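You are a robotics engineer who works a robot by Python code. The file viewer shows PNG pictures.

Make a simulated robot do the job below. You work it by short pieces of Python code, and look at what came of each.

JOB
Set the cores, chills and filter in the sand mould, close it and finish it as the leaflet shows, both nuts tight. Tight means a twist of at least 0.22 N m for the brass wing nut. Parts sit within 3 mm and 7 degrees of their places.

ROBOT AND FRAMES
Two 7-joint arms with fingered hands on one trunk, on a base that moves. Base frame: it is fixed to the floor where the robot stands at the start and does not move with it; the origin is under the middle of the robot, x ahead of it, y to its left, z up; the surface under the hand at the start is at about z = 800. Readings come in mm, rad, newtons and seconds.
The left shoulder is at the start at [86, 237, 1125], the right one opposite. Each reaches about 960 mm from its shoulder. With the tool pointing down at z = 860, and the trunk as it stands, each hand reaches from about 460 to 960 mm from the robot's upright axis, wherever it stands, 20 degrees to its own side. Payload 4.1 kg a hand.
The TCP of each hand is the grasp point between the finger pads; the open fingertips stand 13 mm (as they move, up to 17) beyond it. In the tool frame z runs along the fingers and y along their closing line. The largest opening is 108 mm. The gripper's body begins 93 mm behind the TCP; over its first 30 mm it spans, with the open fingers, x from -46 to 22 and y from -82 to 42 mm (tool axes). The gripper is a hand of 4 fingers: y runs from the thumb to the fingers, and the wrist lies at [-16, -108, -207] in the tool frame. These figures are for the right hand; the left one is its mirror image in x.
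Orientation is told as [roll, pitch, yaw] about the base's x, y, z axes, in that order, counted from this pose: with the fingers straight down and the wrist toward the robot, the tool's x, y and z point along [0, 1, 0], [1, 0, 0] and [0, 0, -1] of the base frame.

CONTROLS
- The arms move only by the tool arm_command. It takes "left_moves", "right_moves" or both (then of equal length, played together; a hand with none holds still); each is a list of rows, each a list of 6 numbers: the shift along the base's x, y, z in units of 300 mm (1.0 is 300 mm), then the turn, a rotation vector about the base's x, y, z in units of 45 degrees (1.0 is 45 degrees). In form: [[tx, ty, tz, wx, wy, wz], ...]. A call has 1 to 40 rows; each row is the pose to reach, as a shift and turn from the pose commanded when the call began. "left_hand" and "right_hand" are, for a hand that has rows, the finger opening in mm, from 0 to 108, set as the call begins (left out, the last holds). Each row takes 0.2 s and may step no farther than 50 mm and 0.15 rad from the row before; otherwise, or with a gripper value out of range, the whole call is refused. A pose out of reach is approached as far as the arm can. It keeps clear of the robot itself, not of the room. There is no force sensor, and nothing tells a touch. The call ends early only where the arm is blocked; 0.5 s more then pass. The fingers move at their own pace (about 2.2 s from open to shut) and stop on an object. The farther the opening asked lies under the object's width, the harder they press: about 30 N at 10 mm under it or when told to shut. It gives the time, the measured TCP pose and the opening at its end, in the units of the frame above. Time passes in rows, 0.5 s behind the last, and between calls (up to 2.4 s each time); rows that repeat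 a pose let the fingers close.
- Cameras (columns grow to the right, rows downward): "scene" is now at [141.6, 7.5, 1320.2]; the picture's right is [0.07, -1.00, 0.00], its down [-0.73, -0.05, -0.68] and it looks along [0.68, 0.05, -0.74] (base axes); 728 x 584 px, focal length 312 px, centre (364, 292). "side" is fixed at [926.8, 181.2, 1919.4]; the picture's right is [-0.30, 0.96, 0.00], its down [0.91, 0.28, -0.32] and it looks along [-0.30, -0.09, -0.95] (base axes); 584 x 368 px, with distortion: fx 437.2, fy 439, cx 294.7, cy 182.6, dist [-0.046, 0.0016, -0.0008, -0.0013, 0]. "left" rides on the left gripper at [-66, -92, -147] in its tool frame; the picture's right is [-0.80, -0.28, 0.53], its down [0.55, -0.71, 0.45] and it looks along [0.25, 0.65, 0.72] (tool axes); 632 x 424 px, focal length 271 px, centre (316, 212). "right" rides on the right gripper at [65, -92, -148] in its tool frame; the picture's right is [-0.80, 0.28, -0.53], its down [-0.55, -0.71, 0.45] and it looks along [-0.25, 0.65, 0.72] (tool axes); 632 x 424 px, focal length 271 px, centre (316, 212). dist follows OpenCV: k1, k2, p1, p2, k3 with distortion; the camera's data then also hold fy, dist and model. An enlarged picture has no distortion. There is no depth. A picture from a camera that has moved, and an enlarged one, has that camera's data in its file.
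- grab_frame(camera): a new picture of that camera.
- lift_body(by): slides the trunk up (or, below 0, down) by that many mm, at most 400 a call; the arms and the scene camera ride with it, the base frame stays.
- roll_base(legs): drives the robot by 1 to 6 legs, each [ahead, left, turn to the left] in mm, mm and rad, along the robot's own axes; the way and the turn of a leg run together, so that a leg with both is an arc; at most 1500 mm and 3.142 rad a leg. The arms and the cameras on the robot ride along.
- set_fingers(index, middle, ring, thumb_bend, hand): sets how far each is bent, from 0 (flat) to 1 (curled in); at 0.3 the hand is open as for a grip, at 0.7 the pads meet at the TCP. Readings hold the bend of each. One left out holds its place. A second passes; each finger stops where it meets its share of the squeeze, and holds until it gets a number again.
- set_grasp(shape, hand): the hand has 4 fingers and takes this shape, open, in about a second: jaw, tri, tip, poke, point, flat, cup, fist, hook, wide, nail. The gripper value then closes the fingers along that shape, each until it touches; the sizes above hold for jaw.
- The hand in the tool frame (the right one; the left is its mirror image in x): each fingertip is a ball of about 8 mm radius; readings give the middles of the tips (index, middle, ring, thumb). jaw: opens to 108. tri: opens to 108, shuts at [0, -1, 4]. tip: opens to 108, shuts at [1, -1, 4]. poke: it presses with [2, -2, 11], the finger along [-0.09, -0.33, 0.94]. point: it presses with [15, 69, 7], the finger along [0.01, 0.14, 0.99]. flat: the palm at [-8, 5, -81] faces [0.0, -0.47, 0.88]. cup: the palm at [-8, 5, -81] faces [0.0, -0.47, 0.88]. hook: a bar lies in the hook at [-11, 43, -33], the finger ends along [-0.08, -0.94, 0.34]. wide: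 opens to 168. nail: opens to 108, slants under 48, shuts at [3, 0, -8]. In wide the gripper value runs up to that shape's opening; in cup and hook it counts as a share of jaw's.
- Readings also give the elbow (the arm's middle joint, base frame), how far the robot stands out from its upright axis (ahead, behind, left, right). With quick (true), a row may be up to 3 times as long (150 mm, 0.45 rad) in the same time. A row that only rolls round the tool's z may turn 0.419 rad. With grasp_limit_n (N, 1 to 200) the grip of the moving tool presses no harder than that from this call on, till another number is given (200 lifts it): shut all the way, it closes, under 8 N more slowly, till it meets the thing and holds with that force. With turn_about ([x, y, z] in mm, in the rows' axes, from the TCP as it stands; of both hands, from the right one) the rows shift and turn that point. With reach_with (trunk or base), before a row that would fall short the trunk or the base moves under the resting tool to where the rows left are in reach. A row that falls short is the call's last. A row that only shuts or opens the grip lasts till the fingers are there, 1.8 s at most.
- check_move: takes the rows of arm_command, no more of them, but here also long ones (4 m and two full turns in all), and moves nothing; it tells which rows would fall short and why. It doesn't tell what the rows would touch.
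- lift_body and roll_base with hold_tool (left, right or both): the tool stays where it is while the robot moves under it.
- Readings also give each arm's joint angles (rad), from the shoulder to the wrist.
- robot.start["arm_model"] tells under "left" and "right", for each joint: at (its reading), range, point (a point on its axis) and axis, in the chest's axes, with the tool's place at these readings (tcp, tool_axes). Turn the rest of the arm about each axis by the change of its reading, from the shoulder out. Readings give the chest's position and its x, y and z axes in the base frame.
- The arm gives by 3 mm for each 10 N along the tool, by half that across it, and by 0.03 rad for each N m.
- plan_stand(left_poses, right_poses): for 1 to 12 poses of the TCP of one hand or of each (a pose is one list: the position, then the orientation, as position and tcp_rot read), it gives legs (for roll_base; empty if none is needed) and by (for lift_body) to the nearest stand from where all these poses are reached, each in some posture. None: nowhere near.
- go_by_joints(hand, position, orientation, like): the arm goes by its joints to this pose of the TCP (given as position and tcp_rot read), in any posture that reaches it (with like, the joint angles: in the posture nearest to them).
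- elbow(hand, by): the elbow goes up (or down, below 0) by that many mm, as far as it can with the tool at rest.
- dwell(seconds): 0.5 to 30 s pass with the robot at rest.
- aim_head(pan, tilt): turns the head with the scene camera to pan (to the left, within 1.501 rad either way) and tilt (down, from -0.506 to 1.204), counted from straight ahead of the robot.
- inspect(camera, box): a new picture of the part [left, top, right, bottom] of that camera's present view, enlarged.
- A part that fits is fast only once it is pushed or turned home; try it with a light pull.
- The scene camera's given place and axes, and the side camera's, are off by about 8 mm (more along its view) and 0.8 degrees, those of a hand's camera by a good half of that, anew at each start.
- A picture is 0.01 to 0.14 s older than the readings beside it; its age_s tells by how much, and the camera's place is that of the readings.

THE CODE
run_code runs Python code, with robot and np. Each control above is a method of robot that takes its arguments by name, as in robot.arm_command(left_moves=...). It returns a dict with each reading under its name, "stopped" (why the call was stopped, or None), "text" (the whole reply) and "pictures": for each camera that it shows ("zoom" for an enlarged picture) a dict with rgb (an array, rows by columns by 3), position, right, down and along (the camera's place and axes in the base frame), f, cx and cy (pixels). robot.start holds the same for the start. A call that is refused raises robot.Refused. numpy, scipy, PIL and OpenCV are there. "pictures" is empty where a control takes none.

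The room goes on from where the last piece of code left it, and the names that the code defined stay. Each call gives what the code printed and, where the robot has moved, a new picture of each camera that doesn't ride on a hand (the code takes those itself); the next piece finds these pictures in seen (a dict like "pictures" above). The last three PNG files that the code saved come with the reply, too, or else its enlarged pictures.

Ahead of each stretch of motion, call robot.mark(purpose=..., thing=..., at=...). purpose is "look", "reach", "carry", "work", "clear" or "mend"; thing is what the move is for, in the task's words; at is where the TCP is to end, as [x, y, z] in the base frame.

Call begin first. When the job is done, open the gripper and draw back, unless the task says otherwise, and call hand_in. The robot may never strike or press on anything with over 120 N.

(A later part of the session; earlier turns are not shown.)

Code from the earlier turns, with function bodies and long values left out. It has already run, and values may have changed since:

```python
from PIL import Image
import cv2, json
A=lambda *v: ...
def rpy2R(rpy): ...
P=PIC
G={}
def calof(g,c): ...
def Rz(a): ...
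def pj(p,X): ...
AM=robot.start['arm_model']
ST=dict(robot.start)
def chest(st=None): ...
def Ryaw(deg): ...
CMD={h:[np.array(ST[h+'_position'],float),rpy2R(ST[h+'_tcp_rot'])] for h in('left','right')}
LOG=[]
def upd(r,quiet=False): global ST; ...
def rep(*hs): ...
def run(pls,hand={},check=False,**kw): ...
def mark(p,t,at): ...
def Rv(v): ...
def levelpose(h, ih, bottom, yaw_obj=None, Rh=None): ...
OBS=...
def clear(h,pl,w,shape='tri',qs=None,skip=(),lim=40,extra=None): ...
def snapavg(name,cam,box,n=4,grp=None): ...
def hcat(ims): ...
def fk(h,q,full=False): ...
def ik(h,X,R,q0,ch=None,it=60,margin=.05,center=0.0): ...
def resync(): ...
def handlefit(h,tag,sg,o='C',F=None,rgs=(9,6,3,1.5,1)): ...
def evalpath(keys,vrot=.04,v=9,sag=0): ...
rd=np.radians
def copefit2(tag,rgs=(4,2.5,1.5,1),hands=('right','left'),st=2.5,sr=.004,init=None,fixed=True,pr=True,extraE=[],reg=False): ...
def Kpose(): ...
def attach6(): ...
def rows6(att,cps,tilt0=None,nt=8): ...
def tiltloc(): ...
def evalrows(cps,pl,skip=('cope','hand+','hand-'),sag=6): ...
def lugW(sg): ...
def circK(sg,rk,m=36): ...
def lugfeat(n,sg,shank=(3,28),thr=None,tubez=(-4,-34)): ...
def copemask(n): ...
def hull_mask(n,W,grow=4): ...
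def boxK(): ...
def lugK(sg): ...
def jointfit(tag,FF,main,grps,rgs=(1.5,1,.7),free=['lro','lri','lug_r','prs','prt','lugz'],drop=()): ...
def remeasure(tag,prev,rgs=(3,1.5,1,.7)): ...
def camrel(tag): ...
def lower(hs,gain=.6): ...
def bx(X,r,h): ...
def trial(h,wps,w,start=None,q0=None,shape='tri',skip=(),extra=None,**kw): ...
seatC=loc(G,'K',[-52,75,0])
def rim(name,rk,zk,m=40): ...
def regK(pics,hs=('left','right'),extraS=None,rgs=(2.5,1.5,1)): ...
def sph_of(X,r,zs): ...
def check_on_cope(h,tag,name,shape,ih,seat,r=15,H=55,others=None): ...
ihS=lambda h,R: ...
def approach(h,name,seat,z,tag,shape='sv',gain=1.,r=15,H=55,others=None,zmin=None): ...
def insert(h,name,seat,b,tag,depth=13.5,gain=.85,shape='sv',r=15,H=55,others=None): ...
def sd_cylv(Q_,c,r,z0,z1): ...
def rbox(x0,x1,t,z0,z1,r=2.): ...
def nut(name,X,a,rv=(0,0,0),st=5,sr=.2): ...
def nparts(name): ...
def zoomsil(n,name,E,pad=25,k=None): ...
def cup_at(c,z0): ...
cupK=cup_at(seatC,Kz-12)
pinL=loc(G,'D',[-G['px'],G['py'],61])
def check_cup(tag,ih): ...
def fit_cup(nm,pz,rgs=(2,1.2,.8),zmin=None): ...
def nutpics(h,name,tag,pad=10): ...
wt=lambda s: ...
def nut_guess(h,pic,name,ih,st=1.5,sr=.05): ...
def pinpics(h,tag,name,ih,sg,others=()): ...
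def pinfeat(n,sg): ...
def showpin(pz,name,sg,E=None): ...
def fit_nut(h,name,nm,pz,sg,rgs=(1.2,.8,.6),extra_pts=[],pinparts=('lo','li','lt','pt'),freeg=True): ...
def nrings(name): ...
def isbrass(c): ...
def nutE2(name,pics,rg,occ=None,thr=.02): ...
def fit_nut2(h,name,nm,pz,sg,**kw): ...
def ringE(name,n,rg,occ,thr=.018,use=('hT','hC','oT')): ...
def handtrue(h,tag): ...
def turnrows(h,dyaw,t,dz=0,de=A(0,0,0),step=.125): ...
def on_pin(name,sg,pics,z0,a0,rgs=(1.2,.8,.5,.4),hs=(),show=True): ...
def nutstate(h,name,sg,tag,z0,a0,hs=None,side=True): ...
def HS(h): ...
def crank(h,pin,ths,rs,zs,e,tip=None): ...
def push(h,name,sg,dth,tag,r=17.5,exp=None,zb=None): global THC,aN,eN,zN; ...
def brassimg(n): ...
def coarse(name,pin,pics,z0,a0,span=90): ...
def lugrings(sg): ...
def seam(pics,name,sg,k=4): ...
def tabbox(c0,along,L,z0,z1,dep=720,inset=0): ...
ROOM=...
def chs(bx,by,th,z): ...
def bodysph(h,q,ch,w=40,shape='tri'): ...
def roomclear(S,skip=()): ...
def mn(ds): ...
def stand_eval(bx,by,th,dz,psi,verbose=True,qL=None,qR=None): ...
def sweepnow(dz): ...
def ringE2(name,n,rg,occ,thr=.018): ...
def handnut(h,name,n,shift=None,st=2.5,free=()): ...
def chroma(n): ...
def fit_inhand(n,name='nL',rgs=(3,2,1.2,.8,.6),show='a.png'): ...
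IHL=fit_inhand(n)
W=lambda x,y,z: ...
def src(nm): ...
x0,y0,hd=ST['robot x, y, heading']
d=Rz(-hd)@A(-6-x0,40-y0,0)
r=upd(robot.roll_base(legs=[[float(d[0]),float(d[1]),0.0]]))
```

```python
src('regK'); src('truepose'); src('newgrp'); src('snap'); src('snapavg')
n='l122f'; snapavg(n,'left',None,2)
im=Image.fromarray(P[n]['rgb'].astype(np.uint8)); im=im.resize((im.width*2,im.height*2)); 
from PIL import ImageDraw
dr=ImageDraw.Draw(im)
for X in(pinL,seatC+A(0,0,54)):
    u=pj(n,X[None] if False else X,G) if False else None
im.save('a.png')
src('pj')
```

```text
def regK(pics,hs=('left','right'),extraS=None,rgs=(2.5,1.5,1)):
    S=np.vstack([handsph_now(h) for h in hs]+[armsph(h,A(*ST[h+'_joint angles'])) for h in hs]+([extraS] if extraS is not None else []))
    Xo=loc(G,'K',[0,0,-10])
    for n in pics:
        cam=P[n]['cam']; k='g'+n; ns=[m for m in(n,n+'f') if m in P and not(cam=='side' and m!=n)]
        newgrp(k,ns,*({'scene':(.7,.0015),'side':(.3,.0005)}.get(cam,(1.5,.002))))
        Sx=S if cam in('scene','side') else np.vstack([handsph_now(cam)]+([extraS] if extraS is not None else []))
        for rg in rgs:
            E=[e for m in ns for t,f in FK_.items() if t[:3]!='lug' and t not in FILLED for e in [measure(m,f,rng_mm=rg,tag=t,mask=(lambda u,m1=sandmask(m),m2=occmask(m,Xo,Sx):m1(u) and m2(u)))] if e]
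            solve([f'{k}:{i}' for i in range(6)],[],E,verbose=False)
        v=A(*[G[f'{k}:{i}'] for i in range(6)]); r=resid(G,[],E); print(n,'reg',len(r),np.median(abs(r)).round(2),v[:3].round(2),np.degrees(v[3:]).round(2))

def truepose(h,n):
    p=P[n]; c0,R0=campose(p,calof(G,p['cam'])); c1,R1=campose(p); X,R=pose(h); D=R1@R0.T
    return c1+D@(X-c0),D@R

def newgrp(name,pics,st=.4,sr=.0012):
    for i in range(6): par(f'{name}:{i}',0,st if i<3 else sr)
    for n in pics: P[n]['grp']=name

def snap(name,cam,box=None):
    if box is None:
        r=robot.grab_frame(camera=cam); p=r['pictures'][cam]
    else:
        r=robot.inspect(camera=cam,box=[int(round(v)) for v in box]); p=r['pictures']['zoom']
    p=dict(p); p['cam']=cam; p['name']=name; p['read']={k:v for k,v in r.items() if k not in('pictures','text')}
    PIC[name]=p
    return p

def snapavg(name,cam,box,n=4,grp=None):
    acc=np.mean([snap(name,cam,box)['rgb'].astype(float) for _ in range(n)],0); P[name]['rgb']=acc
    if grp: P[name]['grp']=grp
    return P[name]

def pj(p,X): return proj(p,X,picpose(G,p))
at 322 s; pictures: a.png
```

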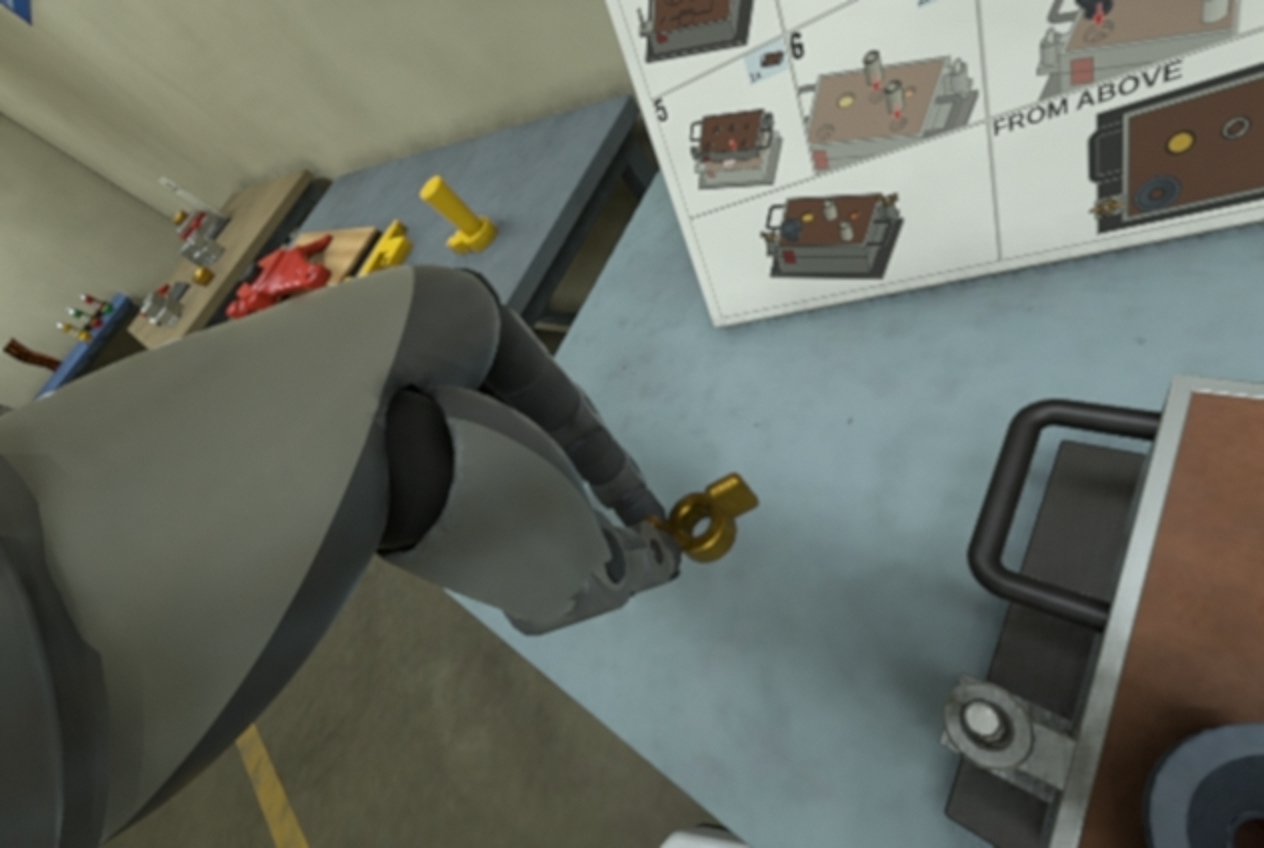

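```python
print(pj(P['l122f'],np.array([pinL]))*2)
X,R=handtrue('left','122')
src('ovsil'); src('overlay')
```

```text
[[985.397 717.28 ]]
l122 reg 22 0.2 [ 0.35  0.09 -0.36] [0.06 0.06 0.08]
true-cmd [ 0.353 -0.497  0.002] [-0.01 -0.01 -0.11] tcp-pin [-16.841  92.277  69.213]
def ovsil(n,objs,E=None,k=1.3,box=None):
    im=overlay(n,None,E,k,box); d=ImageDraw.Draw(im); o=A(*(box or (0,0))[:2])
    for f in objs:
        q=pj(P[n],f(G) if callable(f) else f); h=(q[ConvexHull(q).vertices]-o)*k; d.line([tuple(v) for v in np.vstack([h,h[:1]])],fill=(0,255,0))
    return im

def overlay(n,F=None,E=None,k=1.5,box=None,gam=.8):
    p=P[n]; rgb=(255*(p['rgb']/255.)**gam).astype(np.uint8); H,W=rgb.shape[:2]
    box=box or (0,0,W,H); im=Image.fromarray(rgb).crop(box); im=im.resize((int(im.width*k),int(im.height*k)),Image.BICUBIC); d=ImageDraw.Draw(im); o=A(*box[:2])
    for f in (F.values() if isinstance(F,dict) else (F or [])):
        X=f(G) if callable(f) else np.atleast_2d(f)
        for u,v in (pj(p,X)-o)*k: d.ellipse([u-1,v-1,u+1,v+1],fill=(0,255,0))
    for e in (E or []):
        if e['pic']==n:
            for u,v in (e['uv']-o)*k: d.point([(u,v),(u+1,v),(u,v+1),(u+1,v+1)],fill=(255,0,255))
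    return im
at 322 s; pictures: 1485_zoom.png, 1486_zoom.png
```

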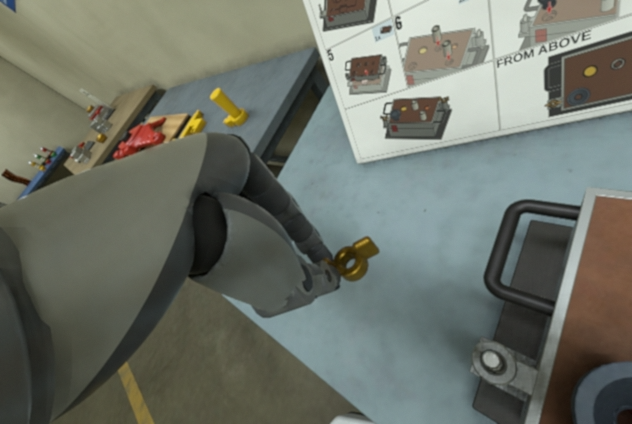

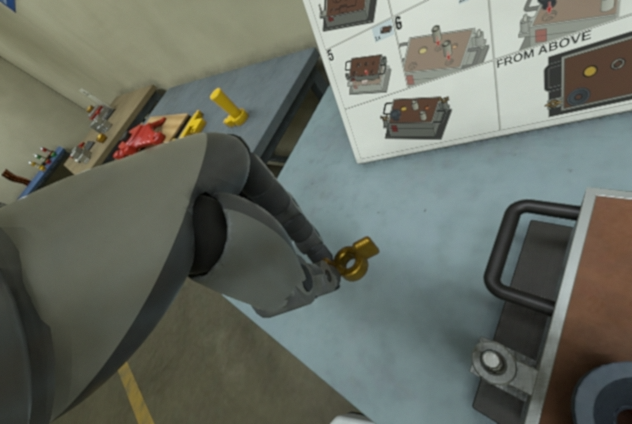

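```python
P['l121h']['grp']='gl122'
nm=nut_guess('left','l121h','nL',IHL)
ih=fit_inhand('l121h'); IHL_old=IHL; IHL=ih
def nutpose(psi,z,ih=None):
    ih=ih or IHL
    return levelpose('left',ih,pinL+A(0,0,z),Rh=Ryaw(rd(psi)))
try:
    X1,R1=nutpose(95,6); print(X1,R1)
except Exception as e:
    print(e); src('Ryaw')
```

```text
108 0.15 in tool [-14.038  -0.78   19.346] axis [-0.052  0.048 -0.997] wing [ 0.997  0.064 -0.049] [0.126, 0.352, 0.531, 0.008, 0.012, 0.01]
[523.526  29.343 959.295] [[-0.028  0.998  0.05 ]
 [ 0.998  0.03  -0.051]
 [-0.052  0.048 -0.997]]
at 322 s; pictures: a.png
```

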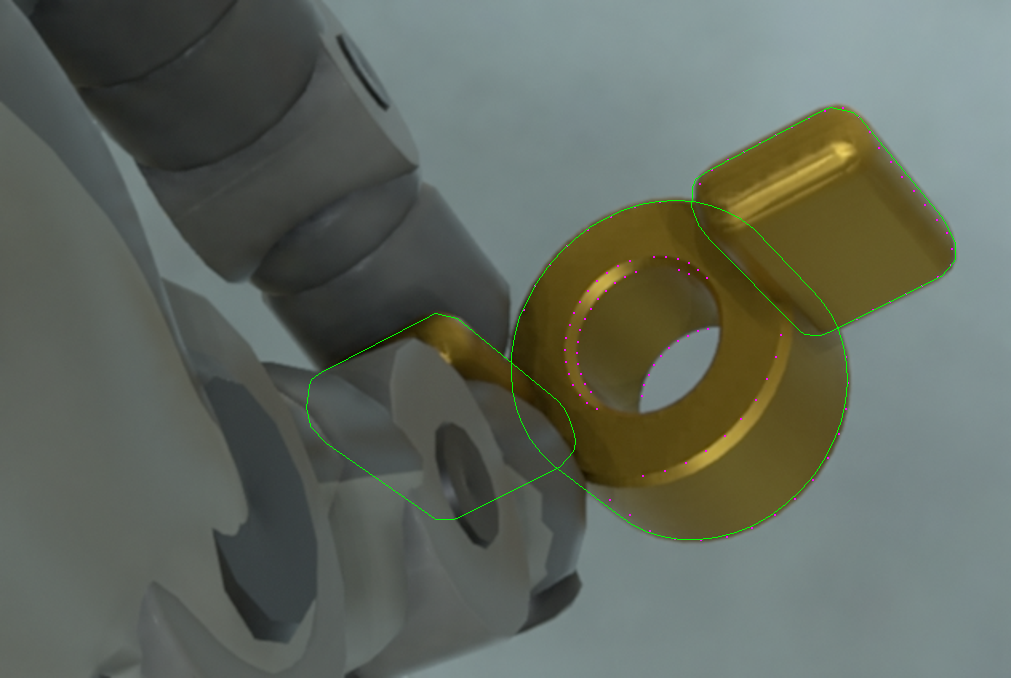

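```python
for n in('l110h','l120h','l121h','l122','l122f'):
    rr=P[n]['read']; print(n,rr.get('left_position'),rr.get('left_tcp_rot'),P[n]['position'],rr.get('left_fingertips',[None])[0],P[n].get('grp'))
print(ST['left_position'],ST['left_tcp_rot'])
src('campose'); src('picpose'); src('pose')
def camtool(n):
    rr=P[n]['read']; 
    return rr.keys()
print(camtool('l121h'))
```

```text
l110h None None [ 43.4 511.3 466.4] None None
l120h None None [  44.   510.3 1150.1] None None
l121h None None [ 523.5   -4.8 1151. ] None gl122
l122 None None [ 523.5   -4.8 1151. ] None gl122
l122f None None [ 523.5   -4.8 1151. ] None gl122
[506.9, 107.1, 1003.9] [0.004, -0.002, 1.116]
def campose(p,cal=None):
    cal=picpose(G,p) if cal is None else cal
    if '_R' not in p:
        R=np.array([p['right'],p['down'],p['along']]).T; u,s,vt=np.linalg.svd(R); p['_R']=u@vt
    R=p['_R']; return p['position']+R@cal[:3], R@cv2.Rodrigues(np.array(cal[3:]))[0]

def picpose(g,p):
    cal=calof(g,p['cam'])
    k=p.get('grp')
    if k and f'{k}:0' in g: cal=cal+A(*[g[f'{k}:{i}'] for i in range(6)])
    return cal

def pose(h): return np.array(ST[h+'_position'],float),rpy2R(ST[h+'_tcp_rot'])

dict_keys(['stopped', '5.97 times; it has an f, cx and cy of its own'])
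at 322 s; pictures: none, as the robot has not moved
```

```python
for src_ in('l110h','l120h','l121h'):
    P['tmp']=dict(P['l121h']); P['tmp']['rgb']=P[src_]['rgb']; P['tmp']['name']='tmp'
    for k in [k for k in P['tmp'] if k.startswith('_') and k!='_R']: del P['tmp'][k]
    nut_guess('left','tmp','nL',IHL,st=4)
    print(src_); fit_inhand('tmp',show=None)
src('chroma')
```

```text
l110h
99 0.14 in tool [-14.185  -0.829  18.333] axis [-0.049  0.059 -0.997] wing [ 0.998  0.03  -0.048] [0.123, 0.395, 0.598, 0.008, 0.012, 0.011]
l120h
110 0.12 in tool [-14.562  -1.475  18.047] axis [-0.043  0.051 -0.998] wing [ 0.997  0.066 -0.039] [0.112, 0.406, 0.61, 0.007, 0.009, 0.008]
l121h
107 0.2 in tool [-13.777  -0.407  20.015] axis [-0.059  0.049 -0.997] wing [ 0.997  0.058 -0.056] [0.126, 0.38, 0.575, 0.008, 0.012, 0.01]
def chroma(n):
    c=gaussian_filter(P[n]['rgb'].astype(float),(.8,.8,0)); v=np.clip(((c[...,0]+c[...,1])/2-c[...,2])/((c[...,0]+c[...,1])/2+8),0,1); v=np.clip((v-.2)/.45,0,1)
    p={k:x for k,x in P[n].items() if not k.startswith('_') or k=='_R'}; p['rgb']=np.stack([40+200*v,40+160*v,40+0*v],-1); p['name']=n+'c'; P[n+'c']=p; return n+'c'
at 322 s; pictures: none, as the robot has not moved
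```

```python
for n,X,rot in(('l110h',A(24.7,622.5,318.4),[0.003,-0.002,1.131]),('l120h',A(24.4,622.6,1002.7),[0.003,-0.002,1.131]),('l121h',A(506.9,107.1,1003.9),[0.004,-0.002,1.116])):
    R=rpy2R(rot); p=P[n]; print(n,R.T@(p['position']-X),R.T@p['along'],R.T@p['right'],p['f'],p['cx'],p['cy'])
print(calof(G,'left'),[G[f'gl122:{i}'] for i in range(6)])
r=robot.grab_frame(camera='left'); print(r['text'][:600]); print([k for k in r])
```

```text
l110h [ -63.82   -92.36  -148.377] [0.25  0.65  0.718] [-0.797 -0.282  0.533] 1617.1 217.5 -77.6
l120h [ -65.104  -92.974 -147.782] [0.249 0.649 0.719] [-0.798 -0.283  0.532] 1617.1 217.5 -77.6
l121h [ -63.478  -92.939 -147.541] [0.248 0.65  0.718] [-0.797 -0.284  0.533] 1617.1 217.5 -77.6
[-2.753 -0.916  1.271  0.003 -0.003  0.003] [0.35422472730032806, 0.09250869393460286, -0.3591920271027927, 0.0010538178663411246, 0.0011095272326194475, 0.0013174413477289807]
taken
['stopped', 'text', 'taken', 'pictures']
at 322 s; pictures: none, as the robot has not moved
```

```python
ax=A(-.046,.052,-.998); ax/=np.linalg.norm(ax); wx=A(.997,.055,0); wx-=ax*(ax@wx); wx/=np.linalg.norm(wx)
IHL=(A(-16.2,-.8,18.4),np.c_[wx,np.cross(ax,wx),ax],0)
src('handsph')
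X1,R1=nutpose(95,6); X0,R0=CMD['left']
Xm,Rm=nutpose(93,28); 
pl,qs=trial('left',[(Xm+A(0,6,0),Rm),(X1,R1)],2,shape='tip',v=30,blend=15)
def turnposes(X0,R0,t,angs,dz=0):
    C_=X0+R0@t; return [(C_+A(0,0,dz)-Rz(rd(a))@R0@t,Rz(rd(a))@R0) for a in angs]
X2,R2=nutpose(95,-16.3)
for a,p_ in zip(range(0,-160,-10),turnposes(X2,R2,IHL[0],range(0,-160,-10))):
    q_,e_=ik('left',p_[0],p_[1],qs[-1] if a==0 else q_,None,center=.05,it=40)
    print(95+a,round(e_,2),q_.round(2),clear('left',[p_],2,'tip',qs=[q_],skip=('pinL',),lim=30))
print(run({'left':pl},check=True))
```

```text
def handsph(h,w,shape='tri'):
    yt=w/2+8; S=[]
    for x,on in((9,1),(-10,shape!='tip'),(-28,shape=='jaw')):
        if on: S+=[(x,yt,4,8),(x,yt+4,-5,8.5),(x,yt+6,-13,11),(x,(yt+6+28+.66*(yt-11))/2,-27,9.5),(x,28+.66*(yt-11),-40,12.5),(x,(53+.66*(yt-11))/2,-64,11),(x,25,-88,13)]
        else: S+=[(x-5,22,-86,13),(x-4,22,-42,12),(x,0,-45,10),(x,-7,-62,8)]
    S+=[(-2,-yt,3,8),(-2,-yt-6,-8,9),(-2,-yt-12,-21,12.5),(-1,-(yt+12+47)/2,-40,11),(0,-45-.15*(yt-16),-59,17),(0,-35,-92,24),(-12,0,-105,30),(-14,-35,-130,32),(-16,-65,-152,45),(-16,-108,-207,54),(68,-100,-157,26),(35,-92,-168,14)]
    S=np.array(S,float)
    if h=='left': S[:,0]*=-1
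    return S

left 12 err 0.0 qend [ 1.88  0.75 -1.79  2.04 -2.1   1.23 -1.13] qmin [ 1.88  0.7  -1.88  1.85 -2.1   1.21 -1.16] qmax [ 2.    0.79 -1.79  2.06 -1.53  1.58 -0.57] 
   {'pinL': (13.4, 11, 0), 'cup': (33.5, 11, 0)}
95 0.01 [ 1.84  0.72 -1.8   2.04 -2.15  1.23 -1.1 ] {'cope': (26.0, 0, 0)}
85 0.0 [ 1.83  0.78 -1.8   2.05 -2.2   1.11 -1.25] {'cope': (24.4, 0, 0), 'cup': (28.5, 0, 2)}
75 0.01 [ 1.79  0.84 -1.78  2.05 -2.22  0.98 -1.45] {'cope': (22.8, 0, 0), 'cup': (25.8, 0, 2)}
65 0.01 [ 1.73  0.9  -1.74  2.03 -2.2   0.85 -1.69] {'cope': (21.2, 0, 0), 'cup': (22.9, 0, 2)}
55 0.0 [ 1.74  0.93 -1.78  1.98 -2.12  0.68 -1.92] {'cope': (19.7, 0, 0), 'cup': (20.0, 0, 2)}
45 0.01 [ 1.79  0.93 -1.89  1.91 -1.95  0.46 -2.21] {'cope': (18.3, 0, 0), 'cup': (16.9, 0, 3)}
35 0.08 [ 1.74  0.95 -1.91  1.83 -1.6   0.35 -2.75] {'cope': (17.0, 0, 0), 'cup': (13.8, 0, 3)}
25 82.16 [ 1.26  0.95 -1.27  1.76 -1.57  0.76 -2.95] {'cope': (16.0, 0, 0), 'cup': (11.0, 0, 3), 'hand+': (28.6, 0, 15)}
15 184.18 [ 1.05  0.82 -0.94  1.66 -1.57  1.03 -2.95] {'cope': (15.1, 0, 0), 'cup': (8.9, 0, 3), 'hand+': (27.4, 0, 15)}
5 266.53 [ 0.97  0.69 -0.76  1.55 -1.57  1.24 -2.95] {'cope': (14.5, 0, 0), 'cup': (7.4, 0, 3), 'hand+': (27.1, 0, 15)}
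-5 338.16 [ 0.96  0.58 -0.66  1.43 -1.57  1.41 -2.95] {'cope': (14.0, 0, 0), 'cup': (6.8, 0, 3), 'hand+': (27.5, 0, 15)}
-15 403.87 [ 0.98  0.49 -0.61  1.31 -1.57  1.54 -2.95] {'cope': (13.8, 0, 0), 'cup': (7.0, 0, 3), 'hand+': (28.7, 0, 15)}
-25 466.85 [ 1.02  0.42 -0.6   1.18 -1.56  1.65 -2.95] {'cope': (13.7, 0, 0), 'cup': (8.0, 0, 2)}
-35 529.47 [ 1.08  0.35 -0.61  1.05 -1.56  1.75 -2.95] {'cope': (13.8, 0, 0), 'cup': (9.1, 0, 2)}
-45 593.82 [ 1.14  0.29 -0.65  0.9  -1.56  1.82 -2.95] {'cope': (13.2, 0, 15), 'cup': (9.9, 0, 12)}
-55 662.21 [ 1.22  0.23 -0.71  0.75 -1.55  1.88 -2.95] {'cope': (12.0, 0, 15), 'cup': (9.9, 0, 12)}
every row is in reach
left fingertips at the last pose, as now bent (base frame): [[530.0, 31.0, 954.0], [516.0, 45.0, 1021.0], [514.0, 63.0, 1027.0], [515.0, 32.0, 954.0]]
at 322 s; pictures: scene, side
```

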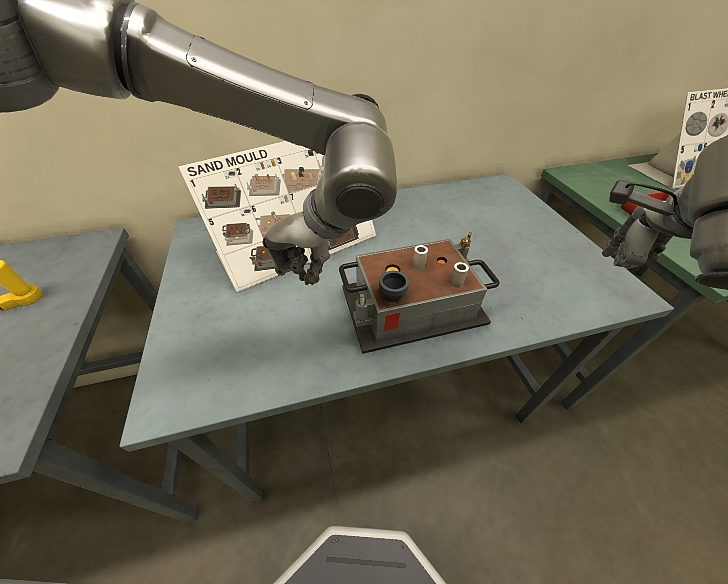

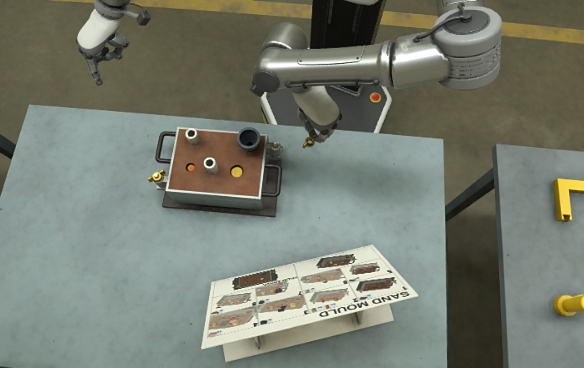

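```python
tp=turnposes(X2,R2,IHL[0],range(0,-150,-7))
full=list(pl)+tp
print(len(pl),len(full))
print(run({'left':full},check=True)[:1500])
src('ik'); 
for j in robot.start['arm_model']['left']['joints'] if 'joints' in robot.start['arm_model']['left'] else [robot.start['arm_model']['left']]: print(j)
```

```text
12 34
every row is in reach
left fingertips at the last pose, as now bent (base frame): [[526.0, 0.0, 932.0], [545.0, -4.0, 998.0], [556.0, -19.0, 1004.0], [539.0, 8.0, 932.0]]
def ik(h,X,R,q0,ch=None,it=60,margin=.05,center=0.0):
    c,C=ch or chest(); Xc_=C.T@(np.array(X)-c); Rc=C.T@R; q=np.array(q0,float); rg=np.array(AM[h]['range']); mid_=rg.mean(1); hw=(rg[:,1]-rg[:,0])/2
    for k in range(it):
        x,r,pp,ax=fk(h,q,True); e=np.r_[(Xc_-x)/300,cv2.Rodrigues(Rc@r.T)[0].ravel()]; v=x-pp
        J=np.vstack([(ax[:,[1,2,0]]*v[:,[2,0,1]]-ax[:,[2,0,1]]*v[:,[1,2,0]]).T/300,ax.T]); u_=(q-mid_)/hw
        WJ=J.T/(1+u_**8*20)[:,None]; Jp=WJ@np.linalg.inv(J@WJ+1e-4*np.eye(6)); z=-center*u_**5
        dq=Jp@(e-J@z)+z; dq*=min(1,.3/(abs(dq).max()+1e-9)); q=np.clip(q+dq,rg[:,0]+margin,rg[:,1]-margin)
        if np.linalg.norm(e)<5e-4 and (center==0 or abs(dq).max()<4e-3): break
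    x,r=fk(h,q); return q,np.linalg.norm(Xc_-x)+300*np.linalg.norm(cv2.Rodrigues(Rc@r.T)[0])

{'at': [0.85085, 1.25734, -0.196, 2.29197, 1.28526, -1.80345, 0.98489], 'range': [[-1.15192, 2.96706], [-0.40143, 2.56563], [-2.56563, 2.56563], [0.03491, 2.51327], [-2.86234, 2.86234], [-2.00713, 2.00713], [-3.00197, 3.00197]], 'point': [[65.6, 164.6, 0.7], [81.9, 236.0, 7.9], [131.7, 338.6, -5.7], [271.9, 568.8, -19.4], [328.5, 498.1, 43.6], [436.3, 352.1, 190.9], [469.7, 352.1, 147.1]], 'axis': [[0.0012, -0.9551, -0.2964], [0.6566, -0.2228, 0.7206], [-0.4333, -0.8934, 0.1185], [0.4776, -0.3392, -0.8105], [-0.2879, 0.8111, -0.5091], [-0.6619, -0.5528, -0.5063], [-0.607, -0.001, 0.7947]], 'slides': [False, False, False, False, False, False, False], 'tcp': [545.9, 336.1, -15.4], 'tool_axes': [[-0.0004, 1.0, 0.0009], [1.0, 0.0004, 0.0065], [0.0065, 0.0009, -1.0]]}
at 322 s; pictures: scene, side
```

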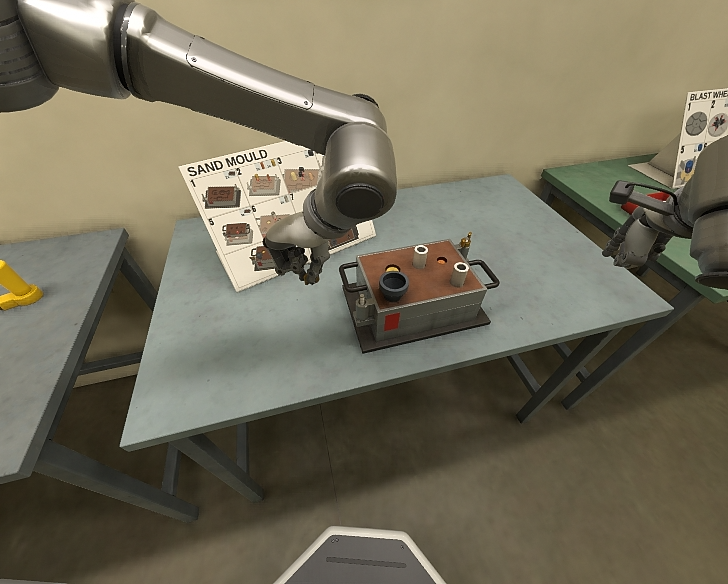

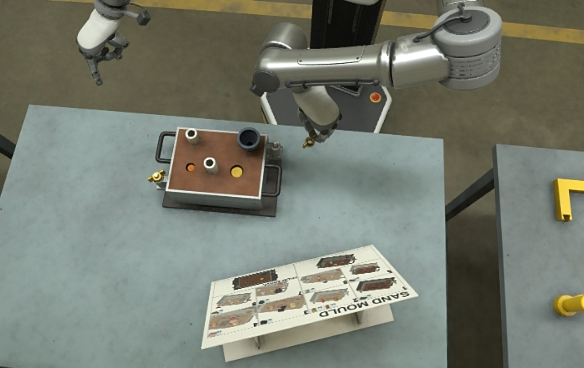

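```python
def manifold(h,X,R,q0,ch=None,step=.06,nmax=60):
    c,C_=ch or chest(); rg=np.array(AM[h]['range']); out=[]
    def Jof(q):
        x,r,pp,ax=fk(h,q,True); v=x-pp
        return np.vstack([np.cross(ax,v).T/300,ax.T]),x,r,pp
    Xc=C_.T@(X-c); Rc=C_.T@R
    def proj_(q):
        for _ in range(30):
            J,x,r,pp=Jof(q); e=np.r_[(Xc-x)/300,cv2.Rodrigues(Rc@r.T)[0].ravel()]
            if np.linalg.norm(e)<1e-5: break
            dq=np.linalg.pinv(J,1e-4)@e; q=q+dq*min(1,.3/abs(dq).max())
        return q,c+C_@pp[3],np.linalg.svd(J)[1][-1]
    for sgn in(1,-1):
        q,el,sv=proj_(np.array(q0,float)); prev=None; o=[]
        for k in range(nmax):
            J=Jof(q)[0]; nv=np.linalg.svd(J)[2][-1]
            if prev is None: nv=nv*np.sign(nv[2])*sgn
            elif nv@prev<0: nv=-nv
            prev=nv; q,el,sv=proj_(q+step*nv); o.append((q.copy(),el,sv,np.minimum(q-rg[:,0],rg[:,1]-q).min()))
        out=out+o if sgn==1 else o[::-1]+out
    return out
print(ST['left_elbow'])
for psi in(95,70,45,20,-5,-35):
    p_=turnposes(X2,R2,IHL[0],[psi-95])[0]
    q0=A(1.84,.72,-1.8,2.04,-2.15,1.23,-1.1) if psi>40 else A(.85,1.26,-.2,2.29,-1.85,1.8,-2.16)
    M=manifold('left',*p_,q0,step=.1,nmax=45); print('psi',psi)
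    for q,el,sv,mg in M[::4]:
        if mg>0: print('   ',q.round(2),el.round(0),round(sv,3),round(mg,2))
```

```text
[445.2, 325.0, 1345.8]
psi 95
    [ 2.48  0.1  -2.55  2.02 -2.21  0.46 -0.26] [ 311.   60. 1456.] 0.226 0.01
    [ 2.38  0.27 -2.44  2.01 -2.1   0.6  -0.53] [ 351.  121. 1458.] 0.23 0.12
    [ 2.25  0.45 -2.28  2.02 -2.07  0.79 -0.74] [ 391.  191. 1439.] 0.276 0.28
    [ 2.08  0.6  -2.08  2.02 -2.09  0.99 -0.91] [ 422.  255. 1400.] 0.334 0.48
    [ 1.89  0.7  -1.86  2.03 -2.14  1.18 -1.06] [ 444.  308. 1347.] 0.388 0.48
    [ 1.63  0.77 -1.56  2.05 -2.21  1.4  -1.24] [ 457.  354. 1269.] 0.444 0.47
    [ 1.42  0.77 -1.31  2.06 -2.29  1.57 -1.39] [ 456.  376. 1202.] 0.481 0.44
    [ 1.22  0.72 -1.07  2.07 -2.4   1.72 -1.56] [ 448.  384. 1132.] 0.509 0.29
    [ 1.04  0.64 -0.85  2.09 -2.52  1.85 -1.75] [ 430.  379. 1063.] 0.53 0.15
    [ 0.89  0.52 -0.65  2.11 -2.68  1.96 -1.96] [405. 359. 999.] 0.548 0.04
psi 70
    [ 2.37  0.33 -2.49  2.11 -2.74  0.5  -0.34] [ 358.  143. 1461.] 0.362 0.07
    [ 2.3   0.45 -2.4   2.08 -2.55  0.52 -0.65] [ 379.  191. 1454.] 0.31 0.16
    [ 2.2   0.58 -2.29  2.05 -2.39  0.58 -0.95] [ 400.  244. 1436.] 0.273 0.28
    [ 2.07  0.71 -2.13  2.04 -2.29  0.69 -1.22] [ 419.  301. 1402.] 0.268 0.44
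    [ 1.89  0.82 -1.92  2.04 -2.23  0.82 -1.44] [ 432.  353. 1354.] 0.294 0.47
    [ 1.64  0.9  -1.61  2.04 -2.22  1.01 -1.66] [ 439.  401. 1281.] 0.343 0.47
    [ 1.42  0.91 -1.35  2.05 -2.24  1.15 -1.82] [ 438.  424. 1217.] 0.384 0.47
    [ 1.21  0.86 -1.09  2.05 -2.28  1.3  -1.97] [ 430.  434. 1150.] 0.423 0.46
    [ 1.02  0.78 -0.85  2.06 -2.35  1.45 -2.14] [ 415.  429. 1080.] 0.459 0.46
    [ 0.85  0.65 -0.62  2.06 -2.44  1.6  -2.32] [ 394.  408. 1011.] 0.492 0.41
    [ 0.72  0.48 -0.42  2.08 -2.57  1.73 -2.52] [366. 371. 950.] 0.523 0.27
    [ 0.62  0.29 -0.25  2.1  -2.72  1.84 -2.75] [334. 320. 902.] 0.551 0.15
psi 45
    [ 2.19  0.64 -2.34  2.02 -2.76  0.26 -1.01] [ 401.  268. 1434.] 0.359 0.1
    [ 2.14  0.69 -2.29  1.97 -2.52  0.24 -1.32] [ 408.  291. 1422.] 0.283 0.28
    [ 2.08  0.75 -2.23  1.94 -2.28  0.25 -1.62] [ 414.  316. 1407.] 0.208 0.33
    [ 1.99  0.83 -2.14  1.92 -2.08  0.3  -1.92] [ 420.  349. 1381.] 0.155 0.43
    [ 1.79  0.93 -1.89  1.91 -1.95  0.47 -2.21] [ 427.  400. 1325.] 0.173 0.6
    [ 1.58  0.98 -1.63  1.91 -1.94  0.63 -2.36] [ 427.  432. 1270.] 0.226 0.6
    [ 1.37  0.98 -1.36  1.91 -1.95  0.8  -2.48] [ 424.  451. 1210.] 0.283 0.52
    [ 1.17  0.93 -1.09  1.91 -2.    0.97 -2.59] [ 416.  458. 1146.] 0.34 0.41
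    [ 0.98  0.83 -0.83  1.92 -2.06  1.15 -2.7 ] [ 403.  451. 1080.] 0.397 0.3
    [ 0.83  0.69 -0.6   1.92 -2.15  1.34 -2.83] [ 386.  427. 1014.] 0.454 0.17
    [ 0.71  0.52 -0.38  1.93 -2.26  1.53 -2.98] [363. 387. 954.] 0.509 0.02
psi 20
psi -5
psi -35
at 322 s; pictures: none, as the robot has not moved
```

```python
def mintrack(h,poses,q0,ch=None):
    c,C_=ch or chest(); q=np.array(q0,float); out=[]
    for X,R in poses:
        Xc=C_.T@(X-c); Rc=C_.T@R
        for _ in range(30):
            x,r,pp,ax=fk(h,q,True); v=x-pp; J=np.vstack([np.cross(ax,v).T/300,ax.T]); e=np.r_[(Xc-x)/300,cv2.Rodrigues(Rc@r.T)[0].ravel()]
            if np.linalg.norm(e)<1e-4: break
            dq=J.T@np.linalg.solve(J@J.T+1e-4*np.eye(6),e); q=q+dq*min(1,.05/abs(dq).max())
        out.append((q.copy(),c+C_@pp[3],np.linalg.svd(J)[1][-1]))
    return out
o1=mintrack('left',pl,ST['left_joint angles']); print(o1[-1])
angs=list(range(0,-142,-2)); o2=mintrack('left',turnposes(X2,R2,IHL[0],angs),o1[-1][0])
for a,(q,el,sv) in list(zip(angs,o2))[::5]: print(95+a,q.round(2),el.round(0),round(sv,3))
# how the real arm went earlier: look at logged left postures
for L in LOG[-60:]:
    if 'left_joint angles' in L: print(L['clock'],np.round(L['left_position']),round(np.degrees(L['left_tcp_rot'][2])),L['left_joint angles'],L['chest position'][2])
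```

```text
(array([ 1.828,  0.761, -1.726,  2.045, -2.114,  1.273, -1.166]), array([ 444.588,  333.662, 1333.216]), np.float64(0.4118632037894201))
95 [ 1.79  0.74 -1.74  2.04 -2.16  1.27 -1.13] [ 451.  328. 1318.] 0.411
85 [ 1.79  0.79 -1.76  2.06 -2.21  1.13 -1.28] [ 445.  348. 1322.] 0.374
75 [ 1.79  0.84 -1.78  2.05 -2.22  0.98 -1.44] [ 439.  367. 1325.] 0.334
65 [ 1.8   0.88 -1.82  2.03 -2.21  0.81 -1.63] [ 433.  380. 1329.] 0.288
55 [ 1.82  0.9  -1.88  1.98 -2.14  0.61 -1.84] [ 428.  386. 1336.] 0.232
45 [ 1.88  0.89 -2.    1.91 -1.98  0.39 -2.11] [ 425.  380. 1351.] 0.154
35 [ 1.91  0.88 -2.17  1.83 -1.44  0.16 -2.79] [ 424.  375. 1357.] 0.085
25 [ 1.66  0.96 -1.88  1.78 -1.2   0.35 -3.33] [ 428.  422. 1287.] 0.199
15 [ 1.53  0.96 -1.72  1.71 -1.06  0.5  -3.67] [ 431.  433. 1247.] 0.278
5 [ 1.45  0.93 -1.62  1.64 -0.96  0.65 -3.93] [ 435.  430. 1221.] 0.343
-5 [ 1.41  0.88 -1.56  1.56 -0.89  0.79 -4.14] [ 440.  419. 1204.] 0.389
-15 [ 1.39  0.83 -1.52  1.48 -0.84  0.93 -4.32] [ 447.  404. 1193.] 0.412
-25 [ 1.39  0.78 -1.51  1.4  -0.81  1.07 -4.48] [ 453.  385. 1186.] 0.416
-35 [ 1.4   0.72 -1.5   1.32 -0.79  1.2  -4.63] [ 460.  364. 1182.] 0.41
-45 [ 1.42  0.66 -1.51  1.25 -0.79  1.33 -4.77] [ 465.  341. 1180.] 0.399
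173.9 [607.  54. 892.] 99 [1.555, 0.592, -1.587, 1.422, -1.585, 1.48, -0.169] 1187.5
175.6 [600.  70. 934.] 99 [1.599, 0.667, -1.56, 1.501, -1.546, 1.527, -0.166] 1187.5
180.7 [798. 487. 884.] 14 [1.34, 1.143, -1.674, 0.983, -1.58, 0.635, -2.583] 1185.0
182.1 [800. 488. 841.] 14 [1.274, 1.093, -1.669, 0.923, -1.581, 0.576, -2.588] 1185.3
184.2 [800. 488. 841.] 14 [1.274, 1.093, -1.67, 0.923, -1.581, 0.576, -2.588] 1185.3
189.3 [587. 150. 991.] 0 [1.709, 1.031, -1.593, 1.993, -2.032, 1.204, -1.614] 1186.0
190.2 [587. 150. 991.] 0 [1.709, 1.031, -1.593, 1.993, -2.032, 1.204, -1.614] 1186.0
192.1 [587. 150. 991.] 0 [1.709, 1.031, -1.593, 1.993, -2.032, 1.204, -1.614] 1186.0
193.8 [587. 150. 991.] 0 [1.709, 1.031, -1.593, 1.993, -2.032, 1.204, -1.614] 1186.0
195.3 [587. 150. 991.] 0 [1.712, 1.033, -1.592, 1.993, -2.026, 1.206, -1.618] 1185.1
199.5 [ 627. -115.  961.] -42 [1.674, 0.482, -1.536, 1.375, -1.792, 0.829, -2.424] 1185.7
200.6 [ 628. -114.  956.] -42 [1.662, 0.501, -1.539, 1.415, -1.864, 0.785, -2.361] 1185.7
202.5 [ 628. -114.  941.] -42 [1.642, 0.489, -1.55, 1.408, -1.892, 0.77, -2.344] 1185.8
204.0 [ 628. -113.  938.] -42 [1.641, 0.489, -1.552, 1.408, -1.894, 0.77, -2.344] 1185.4
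205.5 [ 631. -114.  980.] -42 [1.689, 0.515, -1.52, 1.415, -1.82, 0.81, -2.389] 1185.4
211.3 [731. 484. 842.] 8 [1.302, 1.265, -1.742, 1.244, -1.71, 0.506, -2.468] 1185.8
212.4 [731. 484. 842.] 8 [1.302, 1.265, -1.742, 1.244, -1.71, 0.506, -2.47] 1185.8
214.3 [731. 484. 842.] 8 [1.304, 1.265, -1.742, 1.243, -1.709, 0.506, -2.47] 1185.4
215.8 [731. 484. 842.] 8 [1.304, 1.265, -1.742, 1.244, -1.709, 0.506, -2.47] 1185.3
217.0 [731. 484. 842.] 8 [1.321, 1.264, -1.77, 1.244, -1.696, 0.497, -2.468] 1184.8
221.3 [731. 484. 842.] 8 [1.318, 1.26, -1.772, 1.241, -1.702, 0.492, -2.463] 1188.1
222.7 [730. 484. 816.] 8 [1.279, 1.23, -1.773, 1.213, -1.723, 0.457, -2.443] 1188.1
224.4 [730. 483. 816.] 8 [1.278, 1.23, -1.773, 1.213, -1.726, 0.457, -2.44] 1188.1
225.1 [730. 483. 816.] 8 [1.278, 1.23, -1.773, 1.213, -1.726, 0.457, -2.44] 1188.1
227.2 [732. 483. 836.] 8 [1.309, 1.26, -1.763, 1.239, -1.703, 0.494, -2.466] 1183.0
231.6 [539. 201. 975.] 42 [1.674, 0.955, -1.58, 2.049, -1.944, 1.677, -0.922] 1186.5
232.5 [539. 201. 975.] 42 [1.674, 0.955, -1.58, 2.049, -1.944, 1.677, -0.922] 1186.5
233.8 [539. 201. 975.] 42 [1.674, 0.955, -1.58, 2.049, -1.944, 1.677, -0.922] 1186.5
234.7 [539. 201. 975.] 42 [1.674, 0.955, -1.58, 2.049, -1.944, 1.677, -0.922] 1186.5
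235.6 [539. 201. 975.] 42 [1.674, 0.955, -1.58, 2.049, -1.944, 1.677, -0.922] 1186.5
236.5 [539. 201. 975.] 42 [1.674, 0.955, -1.58, 2.047, -1.944, 1.677, -0.922] 1186.6
242.8 [540. 200. 975.] 42 [1.689, 0.958, -1.585, 2.049, -1.932, 1.674, -0.923] 1183.5
244.6 [540. 200. 975.] 42 [1.689, 0.958, -1.585, 2.047, -1.932, 1.674, -0.925] 1182.3
246.2 [540. 200. 975.] 42 [1.681, 0.955, -1.59, 2.047, -1.943, 1.669, -0.918] 1187.9
247.8 [540. 200. 975.] 42 [1.681, 0.955, -1.59, 2.047, -1.941, 1.669, -0.918] 1187.9
254.3 [540. 200. 975.] 42 [1.688, 0.958, -1.587, 2.047, -1.936, 1.672, -0.923] 1185.2
259.9 [540. 201. 975.] 42 [1.689, 0.96, -1.585, 2.047, -1.932, 1.674, -0.925] 1182.5
263.4 [540. 201. 975.] 42 [1.688, 0.958, -1.587, 2.047, -1.936, 1.672, -0.923] 1184.4
264.4 [540. 201. 975.] 42 [1.688, 0.958, -1.587, 2.047, -1.936, 1.672, -0.923] 1184.4
266.4 [540. 201. 975.] 42 [1.688, 0.958, -1.587, 2.047, -1.936, 1.672, -0.923] 1184.4
267.4 [540. 200. 975.] 42 [1.689, 0.96, -1.585, 2.047, -1.932, 1.674, -0.925] 1182.5
268.8 [540. 199. 975.] 42 [1.689, 0.958, -1.585, 2.047, -1.932, 1.674, -0.925] 1182.9
270.1 [539. 198. 975.] 42 [1.689, 0.958, -1.585, 2.046, -1.932, 1.672, -0.927] 1183.0
271.4 [538. 200. 976.] 42 [1.688, 0.958, -1.587, 2.04, -1.934, 1.67, -0.93] 1183.1
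272.2 [540. 201. 976.] 42 [1.689, 0.96, -1.585, 2.047, -1.932, 1.674, -0.925] 1182.4
273.8 [540. 201. 976.] 42 [1.689, 0.958, -1.585, 2.046, -1.932, 1.672, -0.927] 1182.4
275.6 [540. 202. 976.] 42 [1.688, 0.958, -1.587, 2.047, -1.934, 1.672, -0.925] 1183.8
280.1 [ 46. 679. 975.] 40 [1.688, 0.96, -1.585, 2.046, -1.932, 1.672, -0.922] 1183.4
285.6 [ 46. 680. 577.] 40 [1.689, 0.96, -1.583, 2.042, -1.93, 1.672, -0.925] 783.4
289.7 [ 46. 680. 291.] 40 [1.688, 0.956, -1.588, 2.04, -1.934, 1.667, -0.923] 500.7
290.6 [ 46. 680. 291.] 40 [1.688, 0.956, -1.588, 2.04, -1.934, 1.667, -0.923] 500.6
297.5 [123. 770.  50.] -13 [1.3, 1.086, -1.831, 1.716, -2.501, 0.585, -1.728] 495.7
298.8 [124. 766.  21.] -13 [1.236, 1.038, -1.805, 1.667, -2.56, 0.585, -1.698] 495.7
299.8 [121. 768.  22.] -13 [1.234, 1.044, -1.801, 1.674, -2.566, 0.588, -1.696] 495.8
301.3 [122. 768.  22.] -13 [1.232, 1.042, -1.801, 1.674, -2.566, 0.59, -1.696] 495.7
302.6 [121. 768.  43.] -13 [1.276, 1.075, -1.81, 1.716, -2.524, 0.6, -1.719] 495.7
307.8 [ 25. 622. 318.] 65 [1.871, 0.735, -1.719, 1.847, -1.585, 1.747, -0.522] 496.8
313.3 [ 24. 624. 718.] 65 [1.868, 0.733, -1.717, 1.85, -1.587, 1.747, -0.517] 898.4
317.4 [  24.  623. 1003.] 65 [1.871, 0.737, -1.716, 1.854, -1.583, 1.749, -0.517] 1181.7
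321.8 [ 507.  107. 1004.] 64 [1.871, 0.737, -1.716, 1.854, -1.583, 1.749, -0.517] 1181.7
at 322 s; pictures: none, as the robot has not moved
```

```python
angs=list(range(0,80,2)); o3=mintrack('left',turnposes(X2,R2,IHL[0],angs),o1[-1][0])
for a,(q,el,sv),p_ in list(zip(angs,o3,turnposes(X2,R2,IHL[0],angs)))[::5]: print(95+a,q.round(2),el.round(0),round(sv,3),clear('left',[p_],2,'tip',qs=[q],skip=('pinL',),lim=40))
# crank clearance
tL=A(-2.5,.5,3.3); tR=A(2.5,.5,3.3)
SP=np.array([(*tR,8),(*(tR+A(.8,3,-9)),8.5),(*(tR+A(1.5,6,-18)),11),(6,20,-27,9.5),(8,26,-40,12.5),(9,26,-64,11),(9,25,-88,13),(-9,-4,-48,8),(-9,6,-33,11),(-11,28,-42,12.5),(-27,-8,-55,8),(-28,3,-38,11),(-31,24,-44,12.5),(7,0,-43,8),(5,-17,-26,11.5),(2,-32,-40,12),(0,-45,-59,17),(0,-35,-92,24),(-12,0,-105,30),(-14,-35,-130,32),(-16,-65,-152,45),(-16,-108,-207,54),(68,-100,-157,26),(35,-92,-168,14)],float); SP[:,0]*=-1
dc=seatC-pinL; dc[2]=0; dc/=np.linalg.norm(dc)
def crankR(psi,lean): return Rv(np.cross(dc,[0,0,1])*rd(lean))@Ryaw(rd(psi))
def crankclear(R,zb=-3,r=17.5):
    best=(99,)
    for th in range(0,360,15):
        X=pinL+A(r*np.cos(rd(th)),r*np.sin(rd(th)),zb)-R@tL; Q=SP[:,:3]@R.T+X; d=cupK(Q)-SP[:,3]
        if d.min()<best[0]: best=(round(float(d.min()),1),int(d.argmin()),th)
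    return best
print((crankR(0,10)@A(0,0,-1))@dc)
for psi in(-45,-30,-15,0,15,30,45,60,75,90,105): print(psi,[crankclear(crankR(psi,l)) for l in(0,5,10,15)])
```

```text
95 [ 1.79  0.74 -1.74  2.04 -2.16  1.27 -1.13] [ 451.  328. 1318.] 0.411 {'cope': (26.0, 0, 0), 'cup': (31.1, 0, 2), 'hand+': (34.5, 0, 0)}
105 [ 1.79  0.68 -1.73  2.01 -2.1   1.39 -1.  ] [ 455.  308. 1314.] 0.447 {'cope': (27.4, 0, 0), 'cup': (33.5, 0, 2), 'hand+': (35.2, 0, 0)}
115 [ 1.79  0.63 -1.71  1.96 -2.03  1.5  -0.87] [ 459.  288. 1308.] 0.48 {'cope': (28.7, 0, 0), 'cup': (35.5, 0, 2), 'hand+': (36.3, 0, 0)}
125 [ 1.78  0.58 -1.7   1.9  -1.96  1.59 -0.76] [ 462.  270. 1301.] 0.508 {'cope': (29.7, 0, 0), 'cup': (37.3, 0, 2), 'hand+': (37.7, 0, 0)}
135 [ 1.77  0.53 -1.69  1.82 -1.88  1.67 -0.64] [ 464.  254. 1293.] 0.526 {'cope': (30.5, 0, 0), 'cup': (36.0, 0, 17), 'hand+': (39.2, 0, 0)}
145 [ 1.76  0.49 -1.67  1.75 -1.8   1.74 -0.54] [ 465.  241. 1284.] 0.531 {'cope': (28.3, 0, 15), 'cup': (31.7, 0, 17)}
155 [ 1.74  0.46 -1.66  1.66 -1.73  1.8  -0.43] [ 466.  230. 1274.] 0.525 {'cope': (25.4, 0, 15), 'cup': (27.0, 0, 17)}
165 [ 1.72  0.42 -1.65  1.58 -1.65  1.85 -0.33] [ 467.  220. 1264.] 0.512 {'cope': (22.5, 0, 15), 'cup': (22.0, 0, 17)}
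-0.1736481776669303
-45 [(3.9, 3, 270), (5.5, 2, 285), (7.0, 2, 285), (8.6, 2, 285)]
-30 [(3.9, 2, 285), (5.5, 2, 285), (7.1, 2, 285), (8.7, 2, 285)]
-15 [(4.0, 2, 285), (5.5, 2, 285), (7.1, 2, 285), (8.7, 2, 285)]
0 [(4.0, 2, 285), (5.5, 2, 285), (7.1, 2, 285), (8.7, 2, 285)]
15 [(4.0, 2, 285), (5.6, 2, 285), (7.2, 2, 285), (8.7, 2, 285)]
30 [(4.0, 2, 285), (5.6, 2, 285), (7.2, 2, 285), (8.8, 2, 285)]
45 [(4.1, 2, 285), (5.6, 2, 285), (7.2, 2, 285), (8.8, 2, 285)]
60 [(4.1, 2, 285), (5.7, 2, 285), (7.2, 2, 285), (8.8, 2, 285)]
75 [(4.1, 2, 285), (5.7, 2, 285), (7.3, 2, 285), (8.8, 2, 285)]
90 [(4.1, 2, 285), (5.7, 2, 285), (7.3, 2, 285), (8.9, 2, 285)]
105 [(4.2, 2, 285), (5.7, 2, 285), (7.3, 2, 285), (8.9, 2, 285)]
at 322 s; pictures: none, as the robot has not moved
```

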